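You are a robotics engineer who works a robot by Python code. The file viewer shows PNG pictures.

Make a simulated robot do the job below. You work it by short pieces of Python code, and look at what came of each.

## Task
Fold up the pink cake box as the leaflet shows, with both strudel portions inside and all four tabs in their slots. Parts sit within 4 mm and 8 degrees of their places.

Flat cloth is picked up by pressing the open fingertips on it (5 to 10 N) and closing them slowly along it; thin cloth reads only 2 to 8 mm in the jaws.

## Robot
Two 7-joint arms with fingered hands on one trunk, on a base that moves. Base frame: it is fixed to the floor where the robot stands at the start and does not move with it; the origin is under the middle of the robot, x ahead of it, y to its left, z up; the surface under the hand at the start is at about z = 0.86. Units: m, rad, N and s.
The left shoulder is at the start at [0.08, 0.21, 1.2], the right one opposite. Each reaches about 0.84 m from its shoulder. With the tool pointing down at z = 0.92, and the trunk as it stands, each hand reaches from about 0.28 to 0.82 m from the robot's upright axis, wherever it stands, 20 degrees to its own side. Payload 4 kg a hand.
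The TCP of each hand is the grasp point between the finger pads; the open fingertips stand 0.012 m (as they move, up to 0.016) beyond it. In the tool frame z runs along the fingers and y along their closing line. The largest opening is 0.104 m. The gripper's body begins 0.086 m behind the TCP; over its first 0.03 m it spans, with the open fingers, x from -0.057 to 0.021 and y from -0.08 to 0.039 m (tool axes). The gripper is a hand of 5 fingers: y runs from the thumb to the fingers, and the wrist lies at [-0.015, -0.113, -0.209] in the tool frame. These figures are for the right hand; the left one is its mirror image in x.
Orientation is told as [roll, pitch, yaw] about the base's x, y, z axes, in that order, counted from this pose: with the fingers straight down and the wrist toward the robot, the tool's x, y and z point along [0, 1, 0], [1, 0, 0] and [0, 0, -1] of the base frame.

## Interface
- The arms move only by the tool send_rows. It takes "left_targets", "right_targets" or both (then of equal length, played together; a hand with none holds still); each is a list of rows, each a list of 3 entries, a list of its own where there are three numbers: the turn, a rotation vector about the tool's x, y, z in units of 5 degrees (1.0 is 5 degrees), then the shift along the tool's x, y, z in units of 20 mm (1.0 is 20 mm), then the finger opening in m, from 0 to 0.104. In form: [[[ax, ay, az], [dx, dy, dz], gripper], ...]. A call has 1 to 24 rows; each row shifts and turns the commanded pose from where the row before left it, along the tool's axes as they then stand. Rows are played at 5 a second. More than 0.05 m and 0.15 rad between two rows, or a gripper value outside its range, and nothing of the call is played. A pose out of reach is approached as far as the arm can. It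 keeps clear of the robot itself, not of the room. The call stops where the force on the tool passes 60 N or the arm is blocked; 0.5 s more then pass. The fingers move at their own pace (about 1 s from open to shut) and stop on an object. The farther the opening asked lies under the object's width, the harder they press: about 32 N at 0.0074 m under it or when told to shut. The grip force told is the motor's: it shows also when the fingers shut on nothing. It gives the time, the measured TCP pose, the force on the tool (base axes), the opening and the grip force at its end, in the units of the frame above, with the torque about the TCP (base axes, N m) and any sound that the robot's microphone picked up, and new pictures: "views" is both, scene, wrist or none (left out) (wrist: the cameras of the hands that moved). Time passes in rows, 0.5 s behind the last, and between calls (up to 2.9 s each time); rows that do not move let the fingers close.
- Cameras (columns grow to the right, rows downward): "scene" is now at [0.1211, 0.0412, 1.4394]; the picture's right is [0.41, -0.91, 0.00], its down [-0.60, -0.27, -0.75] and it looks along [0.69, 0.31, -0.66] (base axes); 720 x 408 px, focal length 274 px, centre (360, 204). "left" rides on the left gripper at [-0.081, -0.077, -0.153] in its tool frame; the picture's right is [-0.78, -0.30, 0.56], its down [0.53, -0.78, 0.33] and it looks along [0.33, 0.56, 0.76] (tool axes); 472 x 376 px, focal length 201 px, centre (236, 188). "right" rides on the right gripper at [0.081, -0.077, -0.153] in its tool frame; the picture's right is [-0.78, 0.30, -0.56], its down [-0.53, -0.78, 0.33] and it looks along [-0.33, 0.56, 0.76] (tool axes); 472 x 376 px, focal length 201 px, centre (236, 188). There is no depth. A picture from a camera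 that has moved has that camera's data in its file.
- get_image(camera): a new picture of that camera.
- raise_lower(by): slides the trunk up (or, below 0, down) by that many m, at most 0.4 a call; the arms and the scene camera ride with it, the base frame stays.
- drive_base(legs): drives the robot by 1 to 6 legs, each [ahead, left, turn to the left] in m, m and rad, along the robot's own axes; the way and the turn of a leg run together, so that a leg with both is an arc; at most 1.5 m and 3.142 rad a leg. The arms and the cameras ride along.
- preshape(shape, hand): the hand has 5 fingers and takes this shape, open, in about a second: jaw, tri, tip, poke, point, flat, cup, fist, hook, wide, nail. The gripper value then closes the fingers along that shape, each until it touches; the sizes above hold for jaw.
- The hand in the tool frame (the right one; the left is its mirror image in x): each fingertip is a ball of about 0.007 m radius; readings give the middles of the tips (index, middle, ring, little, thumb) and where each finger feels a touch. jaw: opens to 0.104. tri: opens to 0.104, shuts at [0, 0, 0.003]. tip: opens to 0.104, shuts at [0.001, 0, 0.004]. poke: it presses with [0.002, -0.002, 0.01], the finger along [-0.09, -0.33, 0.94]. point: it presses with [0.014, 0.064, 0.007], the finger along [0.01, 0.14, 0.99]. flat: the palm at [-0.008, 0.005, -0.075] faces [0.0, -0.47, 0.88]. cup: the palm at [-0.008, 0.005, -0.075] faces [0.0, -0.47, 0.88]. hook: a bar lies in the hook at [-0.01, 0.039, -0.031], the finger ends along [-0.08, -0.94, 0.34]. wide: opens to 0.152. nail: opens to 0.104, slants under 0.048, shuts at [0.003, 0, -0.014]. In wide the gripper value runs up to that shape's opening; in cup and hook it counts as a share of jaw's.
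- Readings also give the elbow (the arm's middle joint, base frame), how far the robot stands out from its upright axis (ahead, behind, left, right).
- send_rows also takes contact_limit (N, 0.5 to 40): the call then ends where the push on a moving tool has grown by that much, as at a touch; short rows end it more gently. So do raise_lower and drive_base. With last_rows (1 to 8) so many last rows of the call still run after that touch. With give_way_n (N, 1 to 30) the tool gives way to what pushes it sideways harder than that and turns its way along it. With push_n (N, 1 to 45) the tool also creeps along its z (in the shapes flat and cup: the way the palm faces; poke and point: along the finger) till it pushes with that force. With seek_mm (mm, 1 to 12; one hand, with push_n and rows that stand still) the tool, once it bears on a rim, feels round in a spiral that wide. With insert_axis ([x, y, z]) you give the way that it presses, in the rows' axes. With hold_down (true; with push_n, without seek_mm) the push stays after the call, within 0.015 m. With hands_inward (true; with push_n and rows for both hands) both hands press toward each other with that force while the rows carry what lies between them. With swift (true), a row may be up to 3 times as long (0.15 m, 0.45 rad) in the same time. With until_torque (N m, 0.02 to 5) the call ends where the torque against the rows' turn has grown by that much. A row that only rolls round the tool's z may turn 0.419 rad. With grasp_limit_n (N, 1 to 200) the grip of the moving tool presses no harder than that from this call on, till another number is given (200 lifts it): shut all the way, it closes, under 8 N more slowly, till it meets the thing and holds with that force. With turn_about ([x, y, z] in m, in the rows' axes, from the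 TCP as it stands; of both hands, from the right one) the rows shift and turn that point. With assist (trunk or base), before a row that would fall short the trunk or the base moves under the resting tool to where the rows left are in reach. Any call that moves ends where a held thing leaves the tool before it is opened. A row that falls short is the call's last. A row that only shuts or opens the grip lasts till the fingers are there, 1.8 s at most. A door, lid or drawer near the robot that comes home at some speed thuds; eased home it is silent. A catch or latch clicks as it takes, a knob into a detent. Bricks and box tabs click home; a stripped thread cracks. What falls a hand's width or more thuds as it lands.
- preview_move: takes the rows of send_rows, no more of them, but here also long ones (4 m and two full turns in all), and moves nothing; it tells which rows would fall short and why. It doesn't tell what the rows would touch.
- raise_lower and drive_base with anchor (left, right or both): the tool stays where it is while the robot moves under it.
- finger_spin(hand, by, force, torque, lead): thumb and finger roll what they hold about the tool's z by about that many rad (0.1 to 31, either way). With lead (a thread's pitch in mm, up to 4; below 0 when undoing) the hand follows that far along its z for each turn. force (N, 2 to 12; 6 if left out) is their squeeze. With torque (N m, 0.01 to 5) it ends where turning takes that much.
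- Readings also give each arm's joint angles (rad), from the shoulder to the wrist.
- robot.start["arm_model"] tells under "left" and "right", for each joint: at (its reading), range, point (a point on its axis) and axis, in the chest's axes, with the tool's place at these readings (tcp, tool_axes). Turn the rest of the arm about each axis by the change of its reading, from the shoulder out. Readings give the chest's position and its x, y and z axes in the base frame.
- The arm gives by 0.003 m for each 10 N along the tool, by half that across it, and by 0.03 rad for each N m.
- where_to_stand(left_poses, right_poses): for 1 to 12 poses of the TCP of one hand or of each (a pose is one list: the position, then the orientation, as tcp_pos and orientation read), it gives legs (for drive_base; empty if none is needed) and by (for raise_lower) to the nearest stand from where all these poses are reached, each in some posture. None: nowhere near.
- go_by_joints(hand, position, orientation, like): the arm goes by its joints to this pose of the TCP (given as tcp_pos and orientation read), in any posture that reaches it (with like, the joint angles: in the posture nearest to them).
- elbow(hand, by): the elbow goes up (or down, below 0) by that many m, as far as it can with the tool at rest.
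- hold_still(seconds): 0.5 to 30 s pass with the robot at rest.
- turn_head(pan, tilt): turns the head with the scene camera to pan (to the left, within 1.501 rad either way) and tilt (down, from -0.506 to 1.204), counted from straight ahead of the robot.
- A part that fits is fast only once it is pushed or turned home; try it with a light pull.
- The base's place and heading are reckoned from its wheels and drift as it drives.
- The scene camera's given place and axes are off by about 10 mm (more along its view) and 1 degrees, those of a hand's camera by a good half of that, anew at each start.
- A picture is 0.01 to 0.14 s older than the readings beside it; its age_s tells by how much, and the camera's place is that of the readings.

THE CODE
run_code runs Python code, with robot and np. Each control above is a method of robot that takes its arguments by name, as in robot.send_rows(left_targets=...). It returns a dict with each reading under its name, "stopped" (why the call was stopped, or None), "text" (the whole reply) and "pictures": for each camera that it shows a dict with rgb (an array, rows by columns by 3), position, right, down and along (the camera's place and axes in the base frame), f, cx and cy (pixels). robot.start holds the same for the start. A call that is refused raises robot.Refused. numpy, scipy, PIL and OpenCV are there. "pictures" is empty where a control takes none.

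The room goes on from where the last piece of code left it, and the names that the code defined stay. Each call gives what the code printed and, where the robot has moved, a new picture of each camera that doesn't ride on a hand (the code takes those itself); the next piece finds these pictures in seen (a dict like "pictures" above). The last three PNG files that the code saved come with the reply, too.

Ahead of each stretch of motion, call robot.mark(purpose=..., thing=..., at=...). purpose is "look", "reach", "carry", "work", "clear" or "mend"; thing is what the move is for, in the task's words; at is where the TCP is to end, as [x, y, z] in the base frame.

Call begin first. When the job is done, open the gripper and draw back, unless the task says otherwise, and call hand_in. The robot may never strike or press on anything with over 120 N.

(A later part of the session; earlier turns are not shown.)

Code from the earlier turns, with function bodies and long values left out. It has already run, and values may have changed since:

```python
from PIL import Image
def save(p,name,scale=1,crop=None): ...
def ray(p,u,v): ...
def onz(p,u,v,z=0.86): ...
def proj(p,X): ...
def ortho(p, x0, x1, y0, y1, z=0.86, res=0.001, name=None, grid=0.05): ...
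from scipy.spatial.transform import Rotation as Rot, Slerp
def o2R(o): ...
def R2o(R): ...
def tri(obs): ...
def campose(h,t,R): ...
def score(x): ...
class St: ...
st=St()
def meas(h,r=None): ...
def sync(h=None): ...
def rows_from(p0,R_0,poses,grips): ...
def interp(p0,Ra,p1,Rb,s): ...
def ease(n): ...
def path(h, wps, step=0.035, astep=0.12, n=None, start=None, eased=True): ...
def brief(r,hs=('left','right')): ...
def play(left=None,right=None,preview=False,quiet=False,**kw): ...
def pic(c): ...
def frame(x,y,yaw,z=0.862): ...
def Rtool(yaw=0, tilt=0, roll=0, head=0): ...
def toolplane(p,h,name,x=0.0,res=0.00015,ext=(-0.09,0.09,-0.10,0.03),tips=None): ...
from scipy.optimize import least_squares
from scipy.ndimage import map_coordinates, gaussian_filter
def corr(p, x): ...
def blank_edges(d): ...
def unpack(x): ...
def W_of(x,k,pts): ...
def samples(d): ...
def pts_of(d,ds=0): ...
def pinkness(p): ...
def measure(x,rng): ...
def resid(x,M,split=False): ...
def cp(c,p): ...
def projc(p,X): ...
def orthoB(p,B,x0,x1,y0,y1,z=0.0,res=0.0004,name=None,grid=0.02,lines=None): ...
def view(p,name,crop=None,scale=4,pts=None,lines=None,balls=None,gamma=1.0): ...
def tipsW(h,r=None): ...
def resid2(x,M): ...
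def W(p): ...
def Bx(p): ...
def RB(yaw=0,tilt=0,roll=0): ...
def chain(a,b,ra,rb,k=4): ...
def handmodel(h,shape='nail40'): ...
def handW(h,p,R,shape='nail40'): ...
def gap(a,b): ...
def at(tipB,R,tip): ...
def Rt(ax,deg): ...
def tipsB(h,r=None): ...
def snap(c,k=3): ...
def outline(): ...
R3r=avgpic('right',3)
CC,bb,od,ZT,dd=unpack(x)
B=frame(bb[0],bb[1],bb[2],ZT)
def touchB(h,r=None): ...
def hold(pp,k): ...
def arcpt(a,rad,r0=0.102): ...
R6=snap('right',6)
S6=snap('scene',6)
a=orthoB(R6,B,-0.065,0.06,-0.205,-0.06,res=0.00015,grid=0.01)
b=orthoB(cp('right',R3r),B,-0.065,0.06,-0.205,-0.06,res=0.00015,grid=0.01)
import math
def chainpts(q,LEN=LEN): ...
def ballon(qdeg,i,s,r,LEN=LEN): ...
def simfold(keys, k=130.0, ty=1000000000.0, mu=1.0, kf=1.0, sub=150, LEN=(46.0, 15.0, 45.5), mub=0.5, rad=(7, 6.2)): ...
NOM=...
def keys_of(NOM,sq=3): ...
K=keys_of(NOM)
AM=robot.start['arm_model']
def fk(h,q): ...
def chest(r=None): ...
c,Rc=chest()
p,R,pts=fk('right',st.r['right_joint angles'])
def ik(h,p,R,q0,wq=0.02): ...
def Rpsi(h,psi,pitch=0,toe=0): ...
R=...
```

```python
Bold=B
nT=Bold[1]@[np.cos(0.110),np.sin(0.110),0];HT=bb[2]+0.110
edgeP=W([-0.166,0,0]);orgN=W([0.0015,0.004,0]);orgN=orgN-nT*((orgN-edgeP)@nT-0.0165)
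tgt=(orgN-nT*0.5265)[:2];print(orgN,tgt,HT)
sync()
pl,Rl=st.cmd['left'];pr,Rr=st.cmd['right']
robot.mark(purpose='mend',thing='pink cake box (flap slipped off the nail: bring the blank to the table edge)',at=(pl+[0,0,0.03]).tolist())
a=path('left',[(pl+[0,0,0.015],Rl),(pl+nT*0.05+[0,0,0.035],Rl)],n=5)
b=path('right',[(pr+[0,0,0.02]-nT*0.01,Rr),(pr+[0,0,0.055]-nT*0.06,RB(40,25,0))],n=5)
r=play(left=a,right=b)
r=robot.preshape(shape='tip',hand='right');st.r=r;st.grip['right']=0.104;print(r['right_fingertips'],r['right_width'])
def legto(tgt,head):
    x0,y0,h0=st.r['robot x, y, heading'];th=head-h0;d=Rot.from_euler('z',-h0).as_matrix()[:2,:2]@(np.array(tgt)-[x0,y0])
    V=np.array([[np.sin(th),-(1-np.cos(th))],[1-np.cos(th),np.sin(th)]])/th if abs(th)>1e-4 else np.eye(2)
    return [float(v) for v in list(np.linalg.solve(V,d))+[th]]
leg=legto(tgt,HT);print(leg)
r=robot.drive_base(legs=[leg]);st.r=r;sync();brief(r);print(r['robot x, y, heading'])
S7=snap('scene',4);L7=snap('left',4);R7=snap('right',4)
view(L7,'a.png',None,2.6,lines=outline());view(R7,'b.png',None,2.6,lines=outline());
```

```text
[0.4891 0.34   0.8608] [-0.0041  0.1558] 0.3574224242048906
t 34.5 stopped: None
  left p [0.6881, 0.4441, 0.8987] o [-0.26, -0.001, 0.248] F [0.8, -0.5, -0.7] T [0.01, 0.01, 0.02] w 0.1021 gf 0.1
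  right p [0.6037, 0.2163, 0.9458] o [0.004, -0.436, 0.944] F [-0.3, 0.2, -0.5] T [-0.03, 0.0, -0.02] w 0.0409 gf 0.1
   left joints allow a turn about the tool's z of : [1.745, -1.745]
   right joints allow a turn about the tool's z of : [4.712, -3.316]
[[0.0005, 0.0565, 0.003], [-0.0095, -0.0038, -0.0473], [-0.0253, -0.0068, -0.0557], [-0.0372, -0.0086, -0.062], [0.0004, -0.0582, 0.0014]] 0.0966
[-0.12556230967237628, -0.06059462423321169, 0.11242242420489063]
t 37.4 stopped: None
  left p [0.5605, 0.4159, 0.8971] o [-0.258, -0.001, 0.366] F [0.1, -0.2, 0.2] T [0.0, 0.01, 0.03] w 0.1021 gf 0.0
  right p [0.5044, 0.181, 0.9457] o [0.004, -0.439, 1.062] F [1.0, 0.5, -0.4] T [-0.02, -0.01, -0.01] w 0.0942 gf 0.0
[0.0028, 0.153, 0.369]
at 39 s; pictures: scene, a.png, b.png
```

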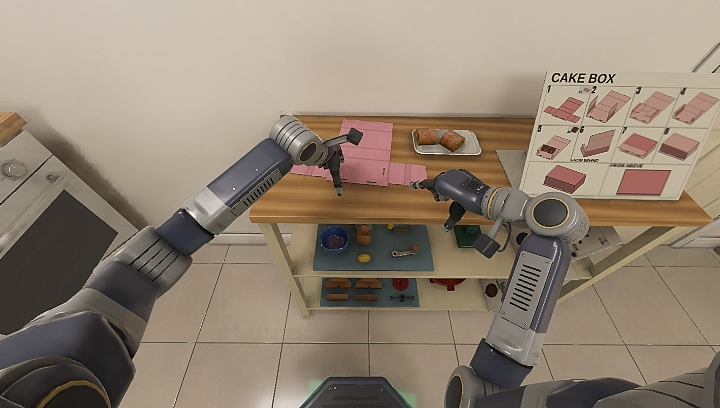

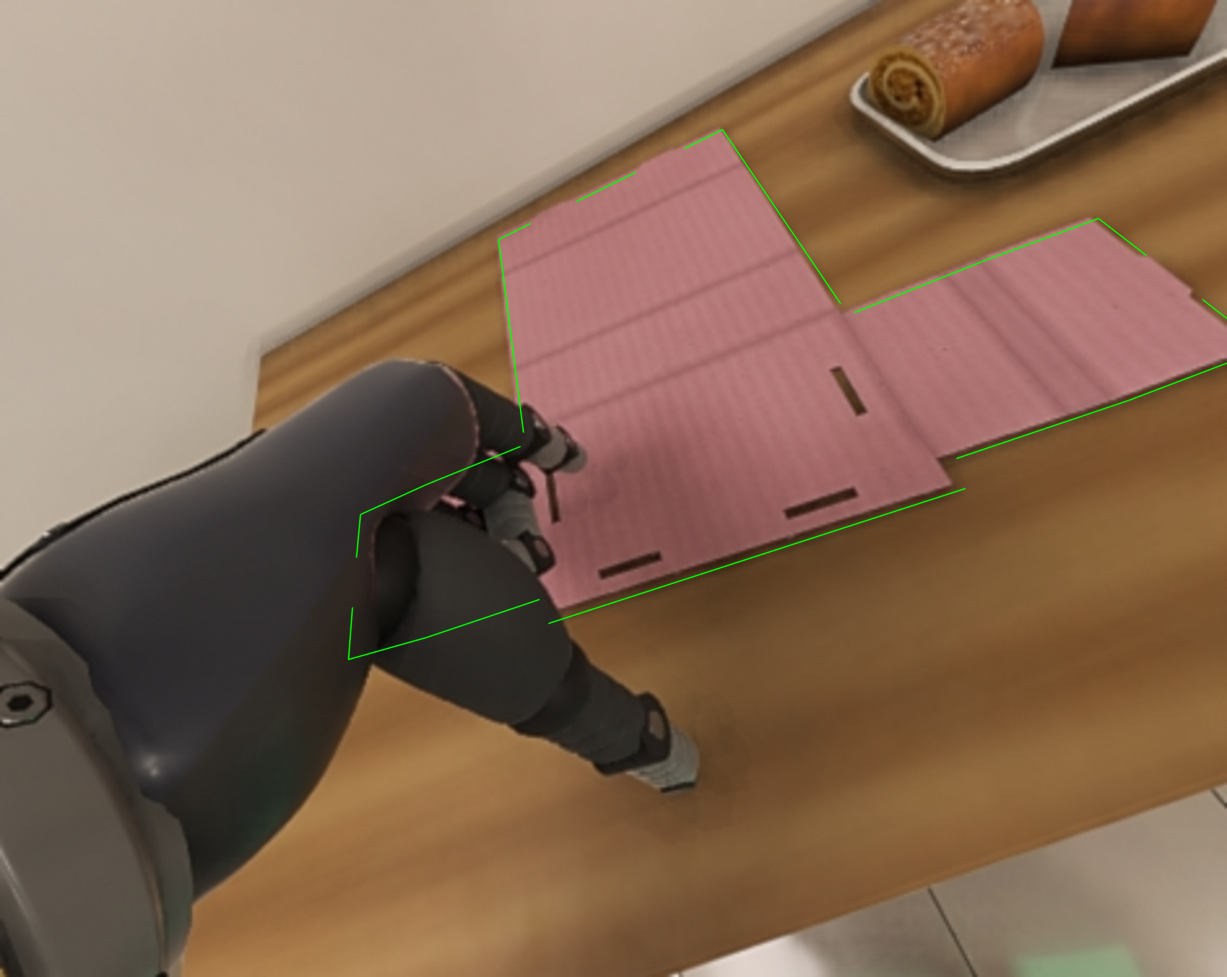

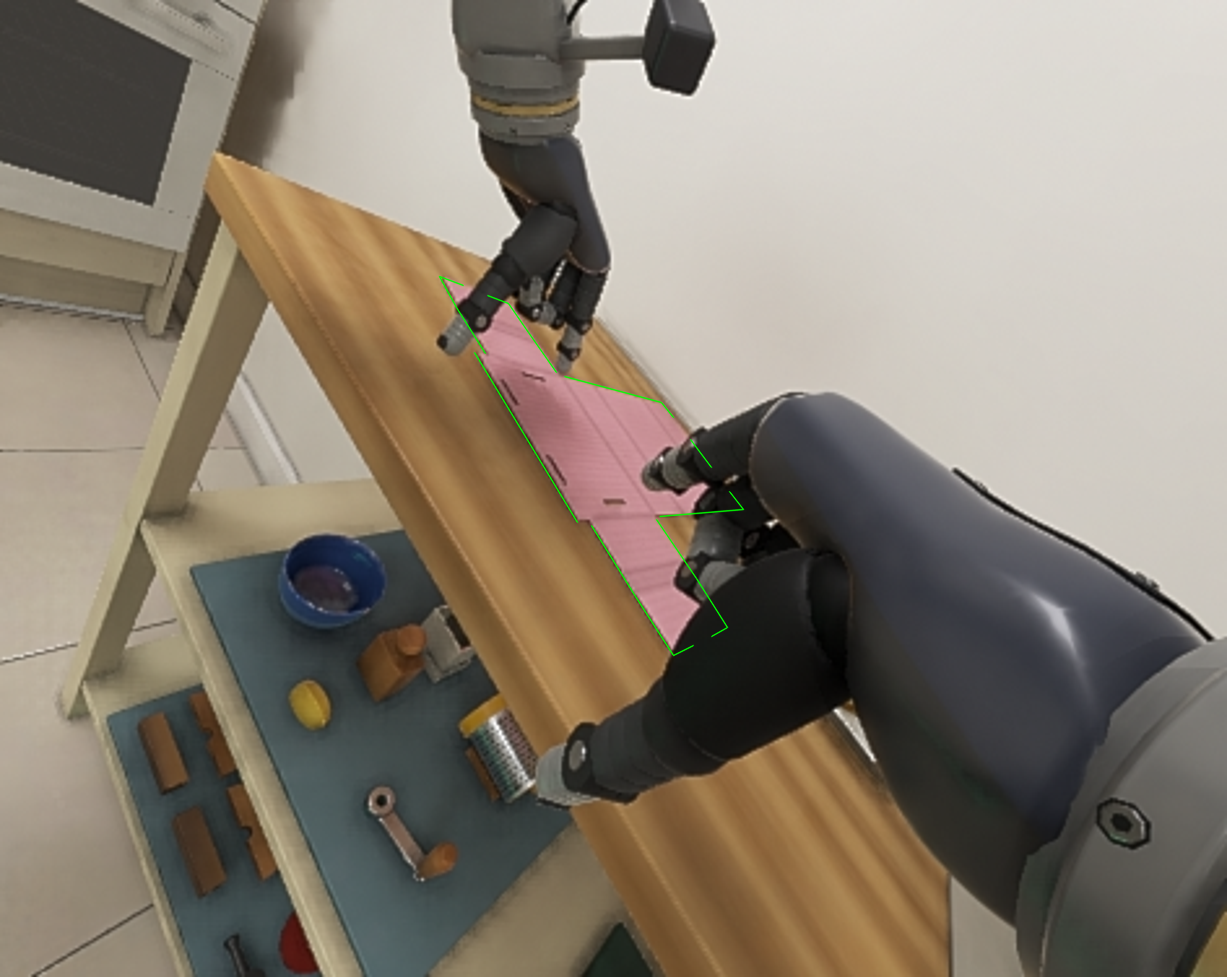

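```python
ZT=0.8615
def edge_meas(p,Pw,Pw2,rng):
    uv=proj(p,Pw);tg=proj(p,Pw2)-uv;tg/=np.linalg.norm(tg,axis=1)[:,None];nn=np.stack([-tg[:,1],tg[:,0]],1)
    a=np.asarray(p['rgb'],float);s=np.arange(-rng,rng+.01,0.25)
    def samp(ch,off):
        return np.mean([map_coordinates(ch,[(uv[:,1:2]+nn[:,1:2]*(s+off)+tg[:,1:2]*j)-.5,(uv[:,0:1]+nn[:,0:1]*(s+off)+tg[:,0:1]*j)-.5],order=1,mode='constant') for j in(-1,0,1)],0)
    pk=a[...,2]-a[...,1]+0.3*(a[...,0]-a[...,1]);Bc=a[...,2]
    g=samp(Bc,0.6)-samp(Bc,-0.6);pa=samp(pk,2);pb=samp(pk,-2);ra=samp(a[...,0]-a[...,2],2);rb=samp(a[...,0]-a[...,2],-2)
    ok=((g>0)&(pa>10)&(pb<0)&(rb>25))|((g<0)&(pb>10)&(pa<0)&(ra>25))
    G_=np.abs(g)*ok;j=G_.argmax(1);val=G_.max(1)
    off=np.array([np.sum((w:=np.maximum(0,G_[i,max(0,j[i]-4):j[i]+5]-0.5*val[i]))*s[max(0,j[i]-4):j[i]+5])/(w.sum()+1e-9) for i in range(len(j))])
    front=(Pw-p['position'])@p['along']>0.03
    good=front&(val>18)&(uv[:,0]>4)&(uv[:,1]>4)&(uv[:,0]<a.shape[1]-4)&(uv[:,1]<a.shape[0]-4)
    return good,uv+nn*off[:,None],nn
def fitblank(pics,b0,sel=None,rngs=(10,6,3,2)):
    b=np.array(b0,float);p1=pts_of(dd);p2=pts_of(dd,0.02)
    if sel is not None: m=sel(p1);p1=p1[m];p2=p2[m]
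    def Wp(b,pts): o,R=frame(*b,ZT);return np.c_[pts,np.zeros(len(pts))]@R.T+o
    for rng in rngs:
        M=[edge_meas(p,Wp(b,p1),Wp(b,p2),rng) for p in pics]
        f=lambda b:np.concatenate([((proj(p,Wp(b,p1))-m)*nn).sum(1)[g] for p,(g,m,nn) in zip(pics,M)])
        s=least_squares(f,b,loss='soft_l1',f_scale=0.5,x_scale=[.001,.001,.01]);b=s.x
    return b,len(s.fun),round(float(np.std(s.fun)),2)
for p in (L7,R7,S7): print(fitblank([p],bb))
b1=fitblank([L7,R7],bb)[0];B=frame(*b1,ZT)
TF=frame(orgN[0],orgN[1],HT,ZT)
a=orthoB(L7,TF,-0.06,0.03,-0.22,0.1,z=-0.003,res=0.00025,grid=0.01);b=orthoB(R7,TF,-0.06,0.03,-0.22,0.1,z=-0.003,res=0.00025,grid=0.01);c=orthoB(S7,TF,-0.06,0.03,-0.22,0.1,z=-0.003,res=0.00025,grid=0.01)
Image.fromarray(np.vstack([a,b,c])).save('a.png')
```

```text
(array([0.6318, 0.3923, 0.2359]), 105, 0.19)
(array([0.6318, 0.3873, 0.241 ]), 92, 0.32)
(array([0.633 , 0.3908, 0.2372]), 91, 0.18)
at 39 s; pictures: a.png
```

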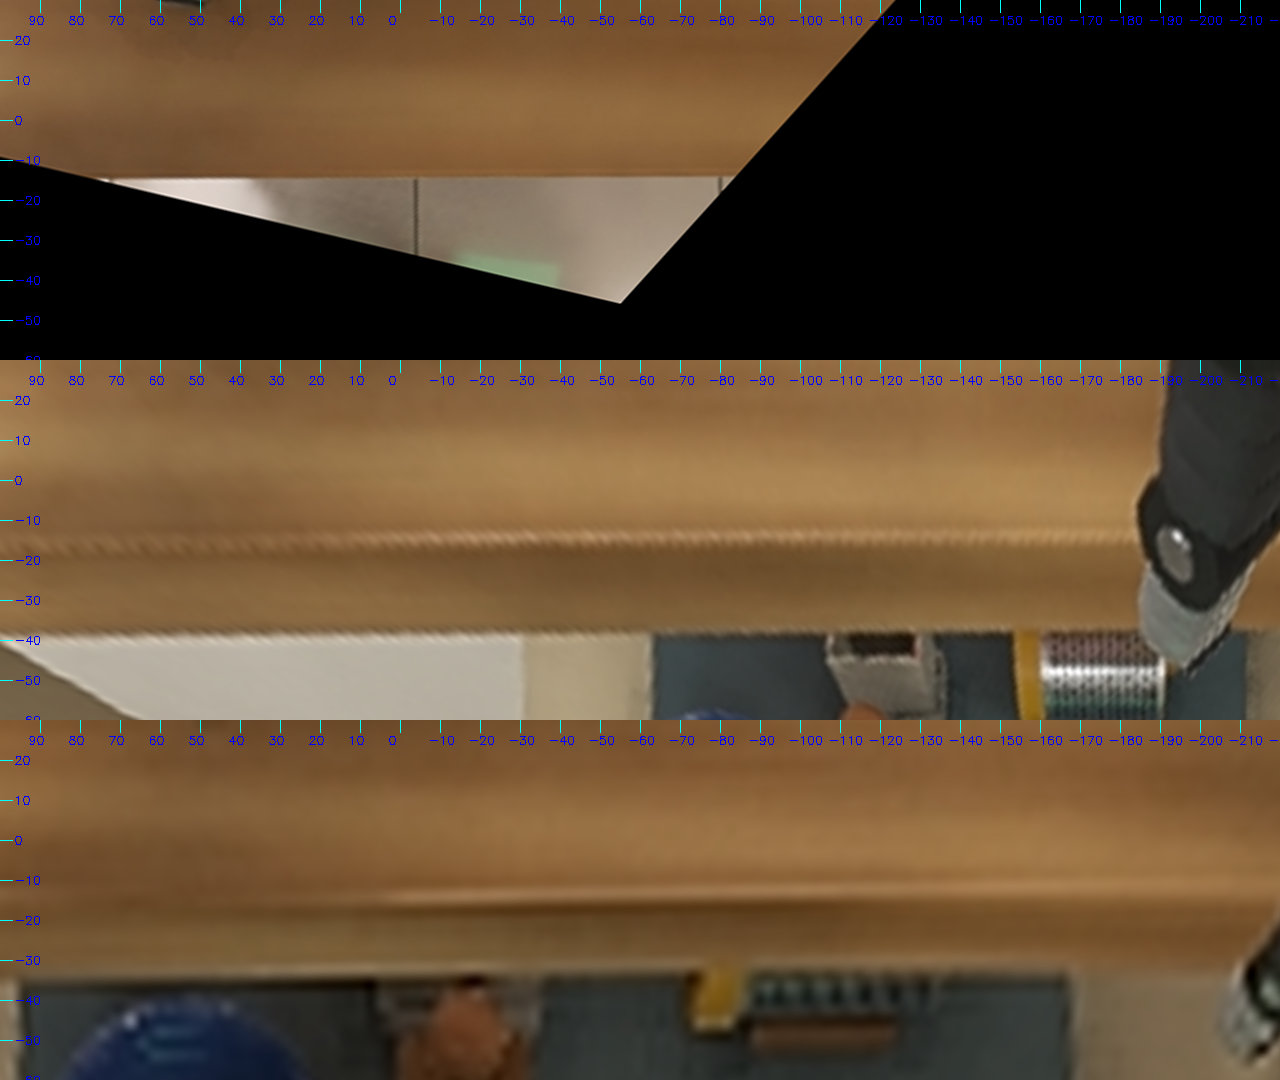

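```python
o_,R_=TF;TF=frame(*(o_+R_@[0.002,0,0])[:2],HT+0.004,ZT);XE=-0.0165
def WT(p): return TF[0]+np.array(p,float)@TF[1].T
def Tx(p): return (np.array(p,float)-TF[0])@TF[1]
def tablegap(hs):
    q=Tx(hs[:,:3]);dx=np.maximum(XE-q[:,0],0);dz=np.maximum(np.maximum(q[:,2]+0.0015,-0.037-q[:,2]),0)
    return (np.hypot(dx,dz)-hs[:,3]).min()
THL=np.array([-0.0002,-0.0594,0.0015]);THR=np.array([0.0004,-0.0585,0.0014])
RL=RB(0,0,-15);pL=at([-0.002,0.035,0.007],RL,THL)
RRp=TF[1]@Rpsi('right',62);pRp=WT([-0.065,-0.122,-0.018])-RRp@THR
p,R=st.cmd['right'];mid=interp(p,R,pRp,RRp,0.5)
b=path('right',[(WT([-0.085,-0.165,0.075]),mid[1]),(pRp,RRp)],step=0.035,astep=0.13)
a=path('left',[(pL+[0,0,0.022]-B[1][:,0]*0.03,RL),(pL+[0,0,0.006],RL)],n=len(b[0]))
print(len(b[0]),[round(tablegap(handW('right',*q,'open')),3) for q in b[0]])
print([round(gap(handW('right',*q,'open'),handW('left',*u,'open')),3) for q,u in zip(b[0],a[0])])
pv=play(left=a,right=b,preview=True)
```

```text
14 [np.float64(0.083), np.float64(0.085), np.float64(0.086), np.float64(0.088), np.float64(0.091), np.float64(0.093), np.float64(0.094), np.float64(0.086), np.float64(0.078), np.float64(0.069), np.float64(0.061), np.float64(0.053), np.float64(0.045), np.float64(0.041)]
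[np.float64(0.13), np.float64(0.137), np.float64(0.145), np.float64(0.154), np.float64(0.165), np.float64(0.177), np.float64(0.191), np.float64(0.2), np.float64(0.21), np.float64(0.219), np.float64(0.227), np.float64(0.236), np.float64(0.244), np.float64(0.248)]
every row is in reach
left fingertips at the last pose, as now bent (base frame): [[0.736, 0.453, 0.875], [0.671, 0.46, 0.921], [0.664, 0.476, 0.924], [0.66, 0.489, 0.927], [0.623, 0.426, 0.876]]
right fingertips at the last pose, as now bent (base frame): [[0.493, 0.153, 0.945], [0.44, 0.155, 0.887], [0.437, 0.14, 0.877], [0.434, 0.128, 0.87], [0.472, 0.203, 0.842]]
at 41 s; pictures: scene
```

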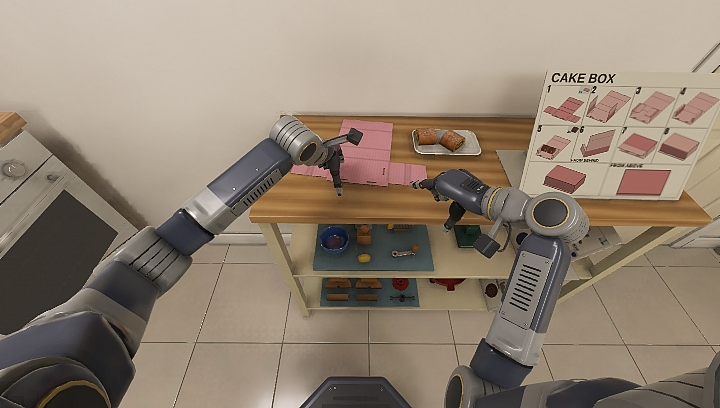

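```python
robot.mark(purpose='reach',thing='pink cake box',at=pL.tolist())
r=play(left=a,right=b)
print(r['right_joint angles'],r['right_elbow'],tipsB('left')[[0,4]])
p,R=st.cmd['left']
pF=TF[0]+TF[1]@(B[1].T@(pL-B[0]));RF=TF[1]@B[1].T@RL
robot.mark(purpose='carry',thing='pink cake box (pull the blank to the table edge)',at=pF.tolist())
# press (creeps along the tool), then pull in the plane
dz=np.array([0,0,-0.004])
pp0=([(p+dz,R)]*5,[0.104]*5)
pp1=path('left',[(pF+(p+dz-pL),RF)],step=0.02,start=(p+dz,R))
pp=hold((pp0[0]+pp1[0],pp0[1]+pp1[1]),2)
r=play(left=pp,push_n=12,hold_down=True);sync('left')
L8=snap('left',3);R8=snap('right',3);S8=snap('scene',3)
bt=np.r_[TF[0][:2],HT+0.004]
for p_ in (L8,S8): print(fitblank([p_],bt))
b2=fitblank([L8],bt)[0];B=frame(*b2,ZT);print(Tx(B[0]),b2[2]-bt[2],tipsB('left')[[0,4]],tipsB('right')[[0,4]])
view(L8,'a.png',None,2.6,lines=outline());view(R8,'b.png',None,2.6,lines=outline());
```

```text
t 45.7 stopped: None
  left p [0.6799, 0.4415, 0.8788] o [-0.266, 0.002, 0.237] F [-0.9, -0.4, 0.6] T [0.0, 0.01, 0.02] w 0.1021 gf 0.0
  right p [0.4817, 0.1762, 0.894] o [1.574, -1.081, -1.218] F [0.1, -0.1, 0.2] T [-0.01, 0.01, -0.02] w 0.0954 gf 0.1
   left joints allow a turn about the tool's z of : [0.349, -0.698]
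   right joints allow a turn about the tool's z of : [1.571, -1.222]
[1.604, -0.791, -0.646, 1.286, 2.265, -1.414, -2.407] [0.0661, 0.1939, 1.0018] [[ 0.1154  0.0367  0.0139]
 [-0.0003  0.0361  0.0154]]
t 49.5 stopped: None
  left p [0.536, 0.3926, 0.8721] o [-0.262, 0.01, 0.358] F [4.0, 1.6, 14.2] T [-0.13, 0.53, -0.1] w 0.0857 gf 0.1
   left_mean force : [4.42, 1.93, 14.99]
   left_still pressing with : 12
   left_touch : [[0.0038, 0.0592, 0.0081], None, None, None, [0.007, -0.0593, 0.0079]]
   right_mean force : [-0.07, 0.07, 0.11]
   left joints allow a turn about the tool's z of : [2.094, -2.094]
(array([0.5015, 0.3455, 0.3215]), 49, 0.36)
(array([0.5029, 0.3448, 0.3242]), 86, 0.21)
[0.0115 0.0008 0.    ] -0.03997057390094283 [[ 0.1025  0.0348  0.0066]
 [-0.0076  0.0326  0.0086]] [[-0.0685 -0.1801  0.0831]
 [-0.0722 -0.1263 -0.0197]]
at 51 s; pictures: scene, a.png, b.png
```

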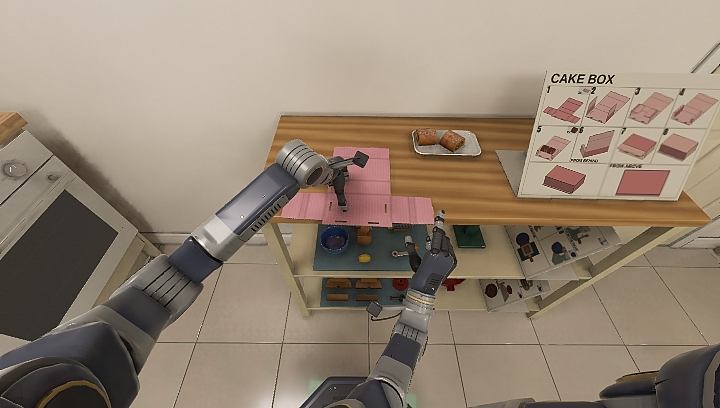

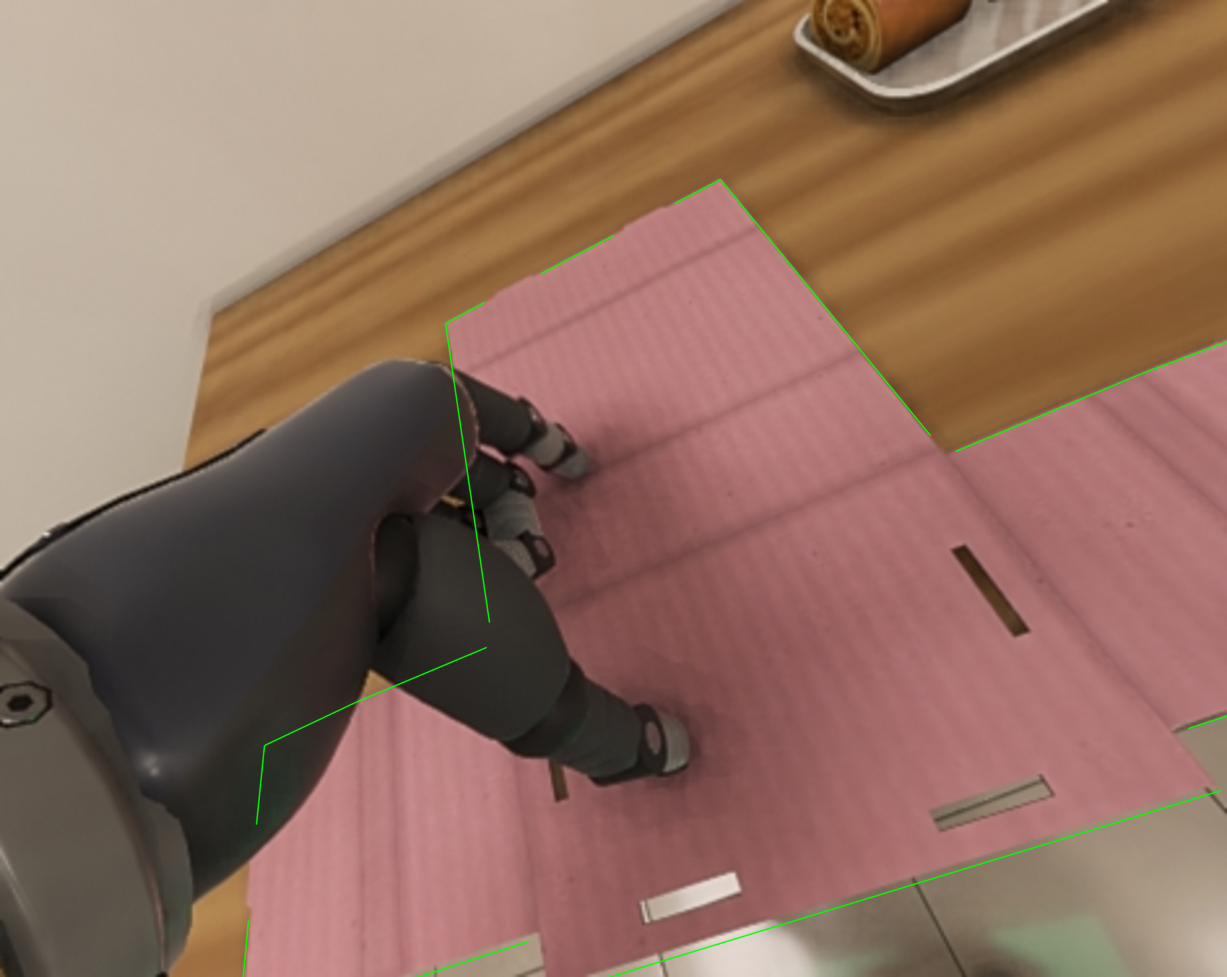

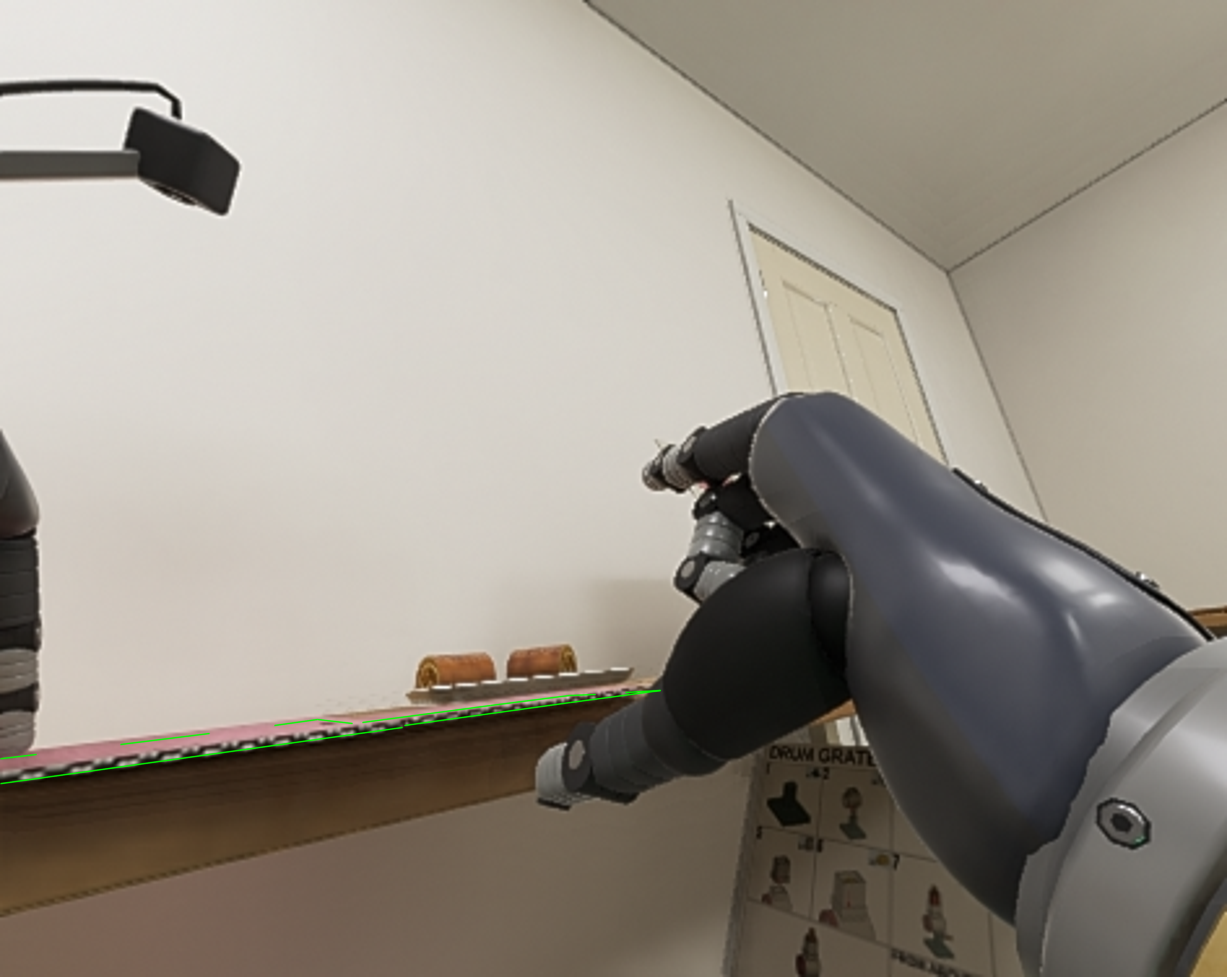

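```python
p,R=st.cmd['left']
pF=TF[0]+TF[1]@(B[1].T@(p-B[0]));RF=TF[1]@B[1].T@R
pp=path('left',[(pF,RF)],n=3,eased=False)
pp=(pp[0]+[(pF+TF[1][:,0]*0.002,RF)]*3,pp[1]+[0.104]*3)
r=play(left=pp,push_n=11,hold_down=True);sync('left');print(r['left_fingertips'])
L8=snap('left',3);S8=snap('scene',3)
for p_ in (L8,S8): print(fitblank([p_],bt))
b2=fitblank([L8,S8],bt)[0];B=frame(*b2,ZT);print(Tx(B[0]),b2[2]-bt[2],tipsB('left')[[0,4]],tipsB('right')[[0,4]])
HW=0.0845
def pose2(h,th,ix,X=-0.031,Bf=None):
    # th, ix: (u,z) in mm; u inward from the side crease, z over the card's mid-plane
    Bf=Bf or B;sg=-1 if h=='right' else 1
    v=np.array(ix,float)-th;psi=np.degrees(np.arctan2(v[1],-v[0]))%360;m=(np.array(ix,float)+th)/2000
    return Bf[0]+Bf[1]@[X-0.003,sg*(HW-m[0]),m[1]-0.001],Bf[1]@Rpsi(h,psi),min(0.104,max(0,np.linalg.norm(v)/1000-0.0135))
sync('right')
test=[pose2('right',*k_) for k_ in K]
pp=path('right',test,step=0.05,astep=0.3,eased=False);print(len(pp[0]))
play(right=pp,preview=True);
```

```text
t 54.2 stopped: None
  left p [0.5236, 0.3904, 0.8713] o [-0.269, -0.002, 0.401] F [3.1, 0.5, 12.1] T [-0.09, 0.16, 0.11] w 0.0861 gf 0.1
   left_mean force : [2.37, 0.72, 11.32]
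   left_still pressing with : 11
   left_touch : [[0.0029, 0.054, 0.0105], None, None, None, [0.0027, -0.0614, 0.0094]]
   right_mean force : [0.06, 0.14, 0.04]
   left joints allow a turn about the tool's z of : [2.269, -2.094]
[[-0.0004, 0.0499, 0.004], [0.0094, -0.0042, -0.0466], [0.0248, -0.0069, -0.0546], [0.0367, -0.0087, -0.0611], [-0.0025, -0.0548, 0.0024]]
(array([0.4984, 0.3408, 0.3454]), 54, 0.19)
(array([0.4986, 0.3411, 0.3491]), 86, 0.3)
[ 0.0069 -0.0025  0.    ] -0.01511260928187863 [[ 0.0905  0.0394  0.0061]
 [-0.014   0.0321  0.008 ]] [[-0.0685 -0.1752  0.0831]
 [-0.0708 -0.1212 -0.0195]]
9
right hand would fall short: row 5, 6, 7, 8, 9 (row 5: joint 1, 7 at its end (1 is at the shoulder); short by 0.004 m and 0.122 rad; another posture of the arm reaches the last pose; with assist the robot looks for a place from which the rows are in reach)
right fingertips at the last pose, as now bent (base frame): [[0.476, 0.311, 0.873], [0.449, 0.239, 0.891], [0.442, 0.235, 0.907], [0.435, 0.234, 0.919], [0.514, 0.202, 0.891]]
at 55 s; pictures: scene
```

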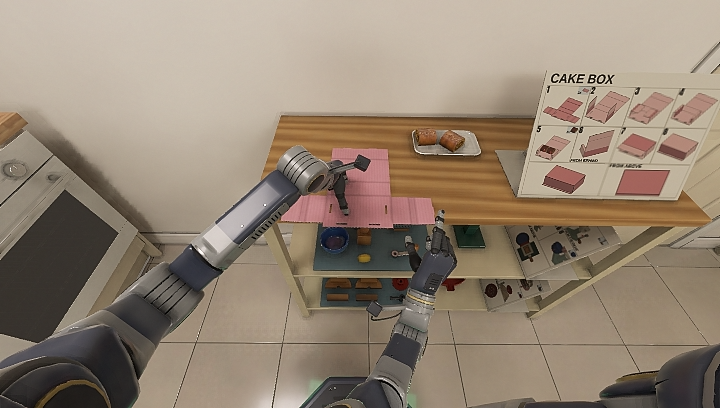

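```python
c,Rc=chest();qn=np.array(st.r['right_joint angles'])
def toC(p,R): c,Rc=chest();return Rc.T@(p-c),Rc.T@R
def sweep(h,qa,qb,shape='open'):
    c,Rc=chest();out=[]
    for s in np.linspace(0,1,11):
        p,R,pts=fk(h,qa+(qb-qa)*s);hs=handW(h,c+Rc@p,Rc@R,shape)
        out.append((Tx(c+Rc@p).round(3),round(tablegap(hs),3),pts[3].round(2),pts[5].round(2)))
    return out
for dX in (0,-0.05):
    p,R=st.cmd['right'];p=p+TF[1][:,0]*dX
    qb,e=ik('right',*toC(p,R),np.array([-0.38,-0.12,-0.05,1.24,0.64,1.25,-0.17]));print(qb.round(3),e)
    for o in sweep('right',qn,qb): print('  ',o)
print(st.r['text'])
```

```text
[-0.395 -0.19  -0.104  1.272  0.695  1.323 -0.17 ] 6.0673197446645934e-05
   (array([-0.069, -0.151,  0.035]), np.float64(0.044), array([ 0.07,  0.01, -0.2 ]), array([ 0.25, -0.11, -0.41]))
   (array([-0.074, -0.093, -0.046]), np.float64(0.026), array([ 0.03, -0.  , -0.21]), array([ 0.22, -0.11, -0.42]))
   (array([-0.104, -0.057, -0.129]), np.float64(0.069), array([-0.  , -0.03, -0.22]), array([ 0.19, -0.12, -0.43]))
   (array([-0.145, -0.055, -0.202]), np.float64(0.15), array([-0.03, -0.06, -0.24]), array([ 0.18, -0.13, -0.44]))
   (array([-0.178, -0.085, -0.255]), np.float64(0.205), array([-0.05, -0.09, -0.25]), array([ 0.17, -0.15, -0.44]))
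   (array([-0.188, -0.137, -0.279]), np.float64(0.221), array([-0.06, -0.13, -0.26]), array([ 0.18, -0.16, -0.44]))
   (array([-0.17, -0.19, -0.27]), np.float64(0.204), array([-0.06, -0.16, -0.27]), array([ 0.19, -0.16, -0.44]))
   (array([-0.131, -0.226, -0.227]), np.float64(0.155), array([-0.05, -0.19, -0.27]), array([ 0.2 , -0.16, -0.44]))
   (array([-0.088, -0.23 , -0.154]), np.float64(0.076), array([-0.03, -0.22, -0.28]), array([ 0.22, -0.15, -0.43]))
   (array([-0.06 , -0.202, -0.063]), np.float64(0.018), array([-0.01, -0.23, -0.29]), array([ 0.24, -0.14, -0.42]))
   (array([-0.067, -0.15 ,  0.033]), np.float64(0.042), array([ 0.01, -0.24, -0.29]), array([ 0.25, -0.11, -0.41]))
[-0.394 -0.321 -0.173  1.353  0.7    1.406 -0.193] 0.00011012994694731196
   (array([-0.069, -0.151,  0.035]), np.float64(0.044), array([ 0.07,  0.01, -0.2 ]), array([ 0.25, -0.11, -0.41]))
   (array([-0.073, -0.089, -0.043]), np.float64(0.025), array([ 0.03, -0.  , -0.21]), array([ 0.22, -0.11, -0.42]))
   (array([-0.104, -0.047, -0.123]), np.float64(0.065), array([-0.01, -0.02, -0.22]), array([ 0.19, -0.11, -0.43]))
   (array([-0.149, -0.039, -0.195]), np.float64(0.148), array([-0.04, -0.05, -0.23]), array([ 0.18, -0.12, -0.43]))
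   (array([-0.187, -0.065, -0.248]), np.float64(0.207), array([-0.06, -0.08, -0.24]), array([ 0.17, -0.13, -0.43]))
   (array([-0.205, -0.114, -0.273]), np.float64(0.228), array([-0.07, -0.12, -0.25]), array([ 0.16, -0.14, -0.43]))
   (array([-0.195, -0.168, -0.265]), np.float64(0.218), array([-0.07, -0.15, -0.25]), array([ 0.17, -0.14, -0.43]))
   (array([-0.163, -0.206, -0.223]), np.float64(0.172), array([-0.07, -0.19, -0.26]), array([ 0.17, -0.14, -0.43]))
   (array([-0.127, -0.215, -0.152]), np.float64(0.1), array([-0.06, -0.22, -0.27]), array([ 0.18, -0.14, -0.43]))
   (array([-0.105, -0.193, -0.061]), np.float64(0.063), array([-0.05, -0.24, -0.27]), array([ 0.19, -0.13, -0.42]))
   (array([-0.117, -0.15 ,  0.033]), np.float64(0.092), array([-0.03, -0.26, -0.28]), array([ 0.2 , -0.11, -0.41]))
clock: 54.2
left_tcp_pos: [0.5236, 0.3904, 0.8713]
left_orientation: [-0.269, -0.002, 0.401]
left_wrist_force: [3.1, 0.5, 12.1]
left_mean force: [2.37, 0.72, 11.32]
left_still pressing with: 11
left_torque: [-0.09, 0.16, 0.11]
left_width: 0.0861
left_gripper_force: 0.1
left_shape: nail
left_fingertips: [[-0.0004, 0.0499, 0.004], [0.0094, -0.0042, -0.0466], [0.0248, -0.0069, -0.0546], [0.0367, -0.0087, -0.0611], [-0.0025, -0.0548, 0.0024]]
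left_touch: [[0.0029, 0.054, 0.0105], -, -, -, [0.0027, -0.0614, 0.0094]]
left_joint angles: [0.405, 0.77, -1.103, 1.492, 0.386, -1.203, 0.909]
left_elbow: [0.1334, 0.5343, 0.9778]
right_tcp_pos: [0.4812, 0.1765, 0.8945]
right_orientation: [1.57, -1.083, -1.211]
right_wrist_force: [-0.7, -0.1, -0.2]
right_mean force: [0.06, 0.14, 0.04]
right_torque: [-0.02, -0.02, 0.01]
right_width: 0.0954
right_gripper_force: 0.0
right_shape: tip
right_fingertips: [[0.0001, 0.0567, 0.0031], [-0.0095, -0.0038, -0.0473], [-0.0253, -0.0068, -0.0557], [-0.0372, -0.0086, -0.062], [-0.0003, -0.0593, 0.0015]]
right_joint angles: [1.604, -0.791, -0.648, 1.286, 2.262, -1.408, -2.407]
right_elbow: [0.0648, 0.1949, 1.0]
left joints allow a turn about the tool's z of: [2.269, -2.094]
trunk travel left (down, up): [-0.574, 0.266]
robot x, y, heading: [0.0028, 0.153, 0.369]
stands out: [0.633, 0.27, 0.381, 0.286]
chest position: [0.0007, 0.1546, 1.201]
chest axes: [[0.9345, 0.356, -0.0012], [-0.356, 0.9345, -0.0005], [0.001, 0.0009, 1.0]]
head pan, tilt: [0.002, 0.902]
at 55 s; pictures: none, as the robot has not moved
```

```python
from scipy.optimize import minimize
c,Rc=chest()
p,R=st.cmd['right'];Q2,e=ik('right',*toC(p,R),np.array([-0.45,-0.12,0.1,1.24,0.5,1.25,-0.17]));print(Q2,e)
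hl=handW('left',*meas('left'),'open');HM=handmodel('right','open')[::2]
def seginfo(qa,qb,n=9):
    Ps=[];g=1
    for s in np.linspace(0,1,n):
        p,R,pts=fk('right',qa+(qb-qa)*s);p=c+Rc@p;Ps.append(p)
        hs=np.c_[p+HM[:,:3]@(Rc@R).T,HM[:,3]];q=Tx(hs[:,:3]);dx=np.maximum(-0.05-q[:,0],0);dz=np.maximum(np.maximum(q[:,2],-0.037-q[:,2]),0)
        g=min(g,(np.hypot(dx,dz)-hs[:,3]).min()+0.03,tablegap(hs))
    Ps=np.array(Ps);return np.linalg.norm(np.diff(Ps,axis=0),axis=1).sum(),min(Ps[0,2],Ps[-1,2])-Ps[:,2].min(),g
def cost(q):
    l1,s1,g1=seginfo(qn,q);l2,s2,g2=seginfo(q,Q2,5)
    pts=fk('right',q)[2]
    return l1+l2+20*max(0,s1-0.02)+20*max(0,0.035-min(g1,g2))+2*max(0,0.45-q[5])+0.01*np.sum((q-Q2)**2)+10*max(0,0.24-pts[5][0])+5*max(0,pts[3][1]+0.2)
q1,_=ik('right',*toC(WT([-0.08,-0.17,0.13]),TF[1]@Rpsi('right',70,12)),np.array([-0.3,0.1,0.1,1.9,0.6,0.4,-0.6]))
print(q1,cost(q1))
res=minimize(cost,q1,method='Powell',options=dict(maxfev=900,xtol=1e-2,ftol=1e-3));Q1=res.x;print(Q1,res.fun,seginfo(qn,Q1),seginfo(Q1,Q2))
for o in sweep('right',qn,Q1)+sweep('right',Q1,Q2)[::2]: print('  ',o)
```

```text
[-0.4789 -0.1891 -0.0429  1.2716  0.7194  1.3337 -0.182 ] 0.00018578258270467445
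[-0.2521 -0.4466 -0.1149  1.9034  0.7795  0.7672 -0.5483] 4.414904510895843
[ 0.7345 -0.1095 -1.2955  2.1685  2.4213  0.801   1.6953] 0.5332784932885106 (np.float64(0.23864118880858262), np.float64(0.0), np.float64(0.03499794632374923)) (np.float64(0.18991537653239315), np.float64(0.0), np.float64(0.03654040654771217))
   (array([-0.069, -0.151,  0.035]), np.float64(0.044), array([ 0.07,  0.01, -0.2 ]), array([ 0.25, -0.11, -0.41]))
   (array([-0.052, -0.153,  0.044]), np.float64(0.036), array([ 0.05, -0.  , -0.21]), array([ 0.26, -0.14, -0.39]))
   (array([-0.036, -0.155,  0.061]), np.float64(0.045), array([ 0.04, -0.02, -0.23]), array([ 0.27, -0.15, -0.37]))
   (array([-0.022, -0.158,  0.085]), np.float64(0.034), array([ 0.02, -0.04, -0.24]), array([ 0.28, -0.16, -0.34]))
   (array([-0.009, -0.16 ,  0.112]), np.float64(0.036), array([ 0.01, -0.06, -0.25]), array([ 0.29, -0.16, -0.31]))
   (array([ 0.001, -0.16 ,  0.139]), np.float64(0.045), array([ 0.01, -0.09, -0.27]), array([ 0.3 , -0.16, -0.28]))
   (array([ 0.007, -0.159,  0.162]), np.float64(0.066), array([ 0.01, -0.11, -0.27]), array([ 0.3 , -0.15, -0.24]))
   (array([ 0.007, -0.153,  0.179]), np.float64(0.097), array([ 0.01, -0.14, -0.28]), array([ 0.3 , -0.13, -0.21]))
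   (array([ 0.   , -0.143,  0.189]), np.float64(0.119), array([ 0.01, -0.16, -0.29]), array([ 0.29, -0.12, -0.18]))
   (array([-0.015, -0.128,  0.192]), np.float64(0.138), array([ 0.02, -0.18, -0.29]), array([ 0.27, -0.1 , -0.15]))
   (array([-0.038, -0.108,  0.188]), np.float64(0.157), array([ 0.04, -0.2 , -0.3 ]), array([ 0.25, -0.09, -0.12]))
   (array([-0.038, -0.108,  0.188]), np.float64(0.157), array([ 0.04, -0.2 , -0.3 ]), array([ 0.25, -0.09, -0.12]))
   (array([-0.032, -0.147,  0.14 ]), np.float64(0.079), array([ 0.03, -0.2 , -0.3 ]), array([ 0.27, -0.07, -0.17]))
   (array([-0.035, -0.17 ,  0.108]), np.float64(0.053), array([ 0.02, -0.21, -0.3 ]), array([ 0.28, -0.07, -0.23]))
   (array([-0.042, -0.175,  0.084]), np.float64(0.056), array([ 0.01, -0.22, -0.29]), array([ 0.27, -0.07, -0.3 ]))
   (array([-0.052, -0.167,  0.06 ]), np.float64(0.047), array([ 0.01, -0.23, -0.29]), array([ 0.26, -0.08, -0.36]))
   (array([-0.067, -0.15 ,  0.033]), np.float64(0.042), array([ 0.01, -0.25, -0.29]), array([ 0.25, -0.11, -0.41]))
at 55 s; pictures: none, as the robot has not moved
```

```python
def Rpsi2(h,psi,pitch):
    # pitch about the pinch line: the hand's body goes to the little-finger side
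    sg=1 if h=='right' else -1
    return Rpsi(h,psi)@Rt('y',sg*pitch)
print(Rpsi2('right',180,30)[:,2])
for pm in (25,40):
    test=[]
    for k_ in K:
        p,R,g=pose2('right',*k_);v=k_[1]-k_[0];psi=np.degrees(np.arctan2(v[1],-v[0]))%360
        test.append((p,B[1]@Rpsi2('right',psi,np.interp(psi,[70,160],[0,pm])),g))
    pp=path('right',test,step=0.05,astep=0.2,eased=False);print(len(pp[0]));play(right=pp,preview=True)
best=[]
for X,Y,z,pit,psi in [(X,Y,z,pit,psi) for X in (-0.10,-0.06) for Y in (-0.2,) for z in (0.06,0.10,0.14) for pit in (15,30,45) for psi in (70,95)]:
    q,e=ik('right',*toC(WT([X,Y,z]),TF[1]@Rpsi('right',psi,pit)),np.array([-0.3,0.0,0.1,1.8,0.5,0.3,-0.6]),wq=0.03)
    a_,b_=seginfo(qn,q),seginfo(q,Q2,6);best.append((round(a_[0]+b_[0],3),np.round(a_,3),np.round(b_,3),(X,Y,z,pit,psi),q.round(2),fk('right',q)[2][5].round(2)))
for o in sorted(best,key=lambda o:o[0]+10*max(0,o[1][1]-0.03)+10*max(0,0.03-min(o[1][2],o[2][2])))[:8]: print(o)
```

```text
[ 0.866  0.    -0.5  ]
13
every row is in reach
right fingertips at the last pose, as now bent (base frame): [[0.476, 0.311, 0.871], [0.456, 0.244, 0.91], [0.456, 0.244, 0.928], [0.454, 0.244, 0.942], [0.514, 0.202, 0.89]]
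13
every row is in reach
right fingertips at the last pose, as now bent (base frame): [[0.476, 0.311, 0.871], [0.463, 0.249, 0.919], [0.467, 0.25, 0.936], [0.469, 0.252, 0.95], [0.513, 0.202, 0.89]]
(np.float64(0.503), array([0.371, 0.083, 0.025]), array([0.132, 0.   , 0.039]), (-0.1, -0.2, 0.14, 30, 70), array([ 0.44, -0.68, -0.4 ,  2.24,  0.68,  0.1 , -0.64]), array([ 0.19, -0.18, -0.19]))
(np.float64(0.536), array([0.322, 0.085, 0.041]), array([0.213, 0.   , 0.036]), (-0.1, -0.2, 0.14, 45, 70), array([-0.65, -0.46,  0.25,  2.39,  2.29,  0.86, -2.  ]), array([ 0.2 , -0.17, -0.13]))
(np.float64(0.574), array([0.349, 0.083, 0.029]), array([0.225, 0.   , 0.025]), (-0.06, -0.2, 0.14, 45, 70), array([-0.6 , -0.27,  0.31,  2.29,  2.44,  0.83, -2.19]), array([ 0.24, -0.17, -0.13]))
(np.float64(0.494), array([0.316, 0.099, 0.041]), array([0.179, 0.005, 0.039]), (-0.1, -0.2, 0.1, 45, 70), array([-0.59, -0.53,  0.18,  2.28,  2.13,  0.75, -1.8 ]), array([ 0.2 , -0.17, -0.17]))
(np.float64(0.513), array([0.341, 0.094, 0.024]), array([0.172, 0.   , 0.029]), (-0.06, -0.2, 0.14, 30, 70), array([-0.28, -0.41,  0.03,  2.16,  1.72,  0.47, -1.48]), array([ 0.23, -0.17, -0.19]))
(np.float64(0.623), array([0.438, 0.096, 0.041]), array([0.184, 0.   , 0.027]), (-0.1, -0.2, 0.14, 45, 95), array([ 0.01, -0.46,  0.07,  2.41,  0.26, -0.53, -0.28]), array([ 0.2 , -0.22, -0.13]))
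(np.float64(0.523), array([0.334, 0.104, 0.024]), array([0.189, 0.01 , 0.03 ]), (-0.06, -0.2, 0.1, 45, 70), array([-0.63, -0.36,  0.3 ,  2.19,  2.28,  0.73, -1.96]), array([ 0.24, -0.17, -0.17]))
(np.float64(0.473), array([0.32 , 0.118, 0.041]), array([0.153, 0.023, 0.039]), (-0.1, -0.2, 0.06, 45, 70), array([-0.45, -0.55,  0.09,  2.16,  1.95,  0.63, -1.62]), array([ 0.2 , -0.17, -0.21]))
at 57 s; pictures: scene
```

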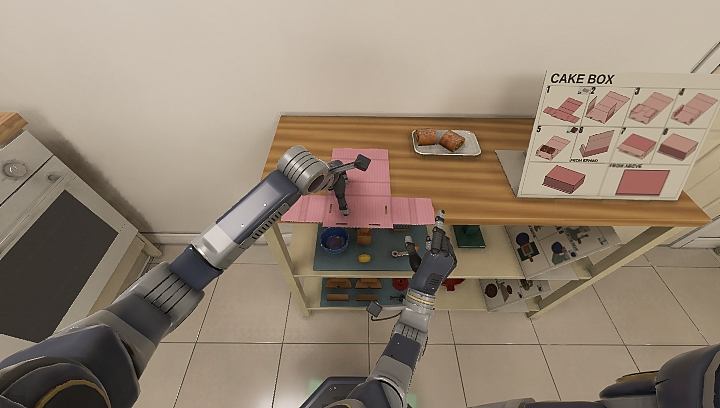

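```python
XF,XB=-0.0425,0.0433
def flaplines(h,qdeg,Bf=None,LEN=(46.,15.,43.5)):
    Bf=Bf or B;sg=-1 if h=='right' else 1;P_,D=chainpts(np.radians(qdeg),LEN)
    f=lambda X,p:Bf[0]+Bf[1]@[X,sg*(HW-p[0]/1000),p[1]/1000-0.001]
    L=[]
    for i in range(3):
        t=0.002*(i==2);L+=[(f(XF,P_[i]),f(XF+t,P_[i+1])),(f(XB,P_[i]),f(XB-t,P_[i+1])),(f(XF+t,P_[i+1]),f(XB-t,P_[i+1]))]
    return L
def baselines():
    c=[(-0.0545,-HW),(-0.0545,HW),(0.047,HW),(0.047,-HW)]
    L=[(W([*c[i],0]),W([*c[(i+1)%4],0])) for i in range(4)]
    for s in(1,-1):
        L+=[(W([-0.014,s*y,0]),W([0.0145,s*y,0])) for y in (0.0678,0.0728)]+[(W([x_,s*0.026,0]),W([x_,s*0.054,0])) for x_ in (-0.048,-0.043)]
    return L
def balls(h): T=tipsW(h);return [(T[0],0.0062),(T[4],0.007)]
R9=snap('right',3);S9=snap('scene',3)
view(R9,'a.png',(0,200,300,340),5,lines=baselines()[:1]+flaplines('right',(0,0,0))[::3],balls=balls('right'),gamma=0.7)
view(S9,'b.png',(300,170,470,290),8,lines=baselines()+flaplines('right',(0,0,0)),balls=balls('right')+balls('left'),gamma=0.8);
```

```text
at 60 s; pictures: a.png, b.png
```

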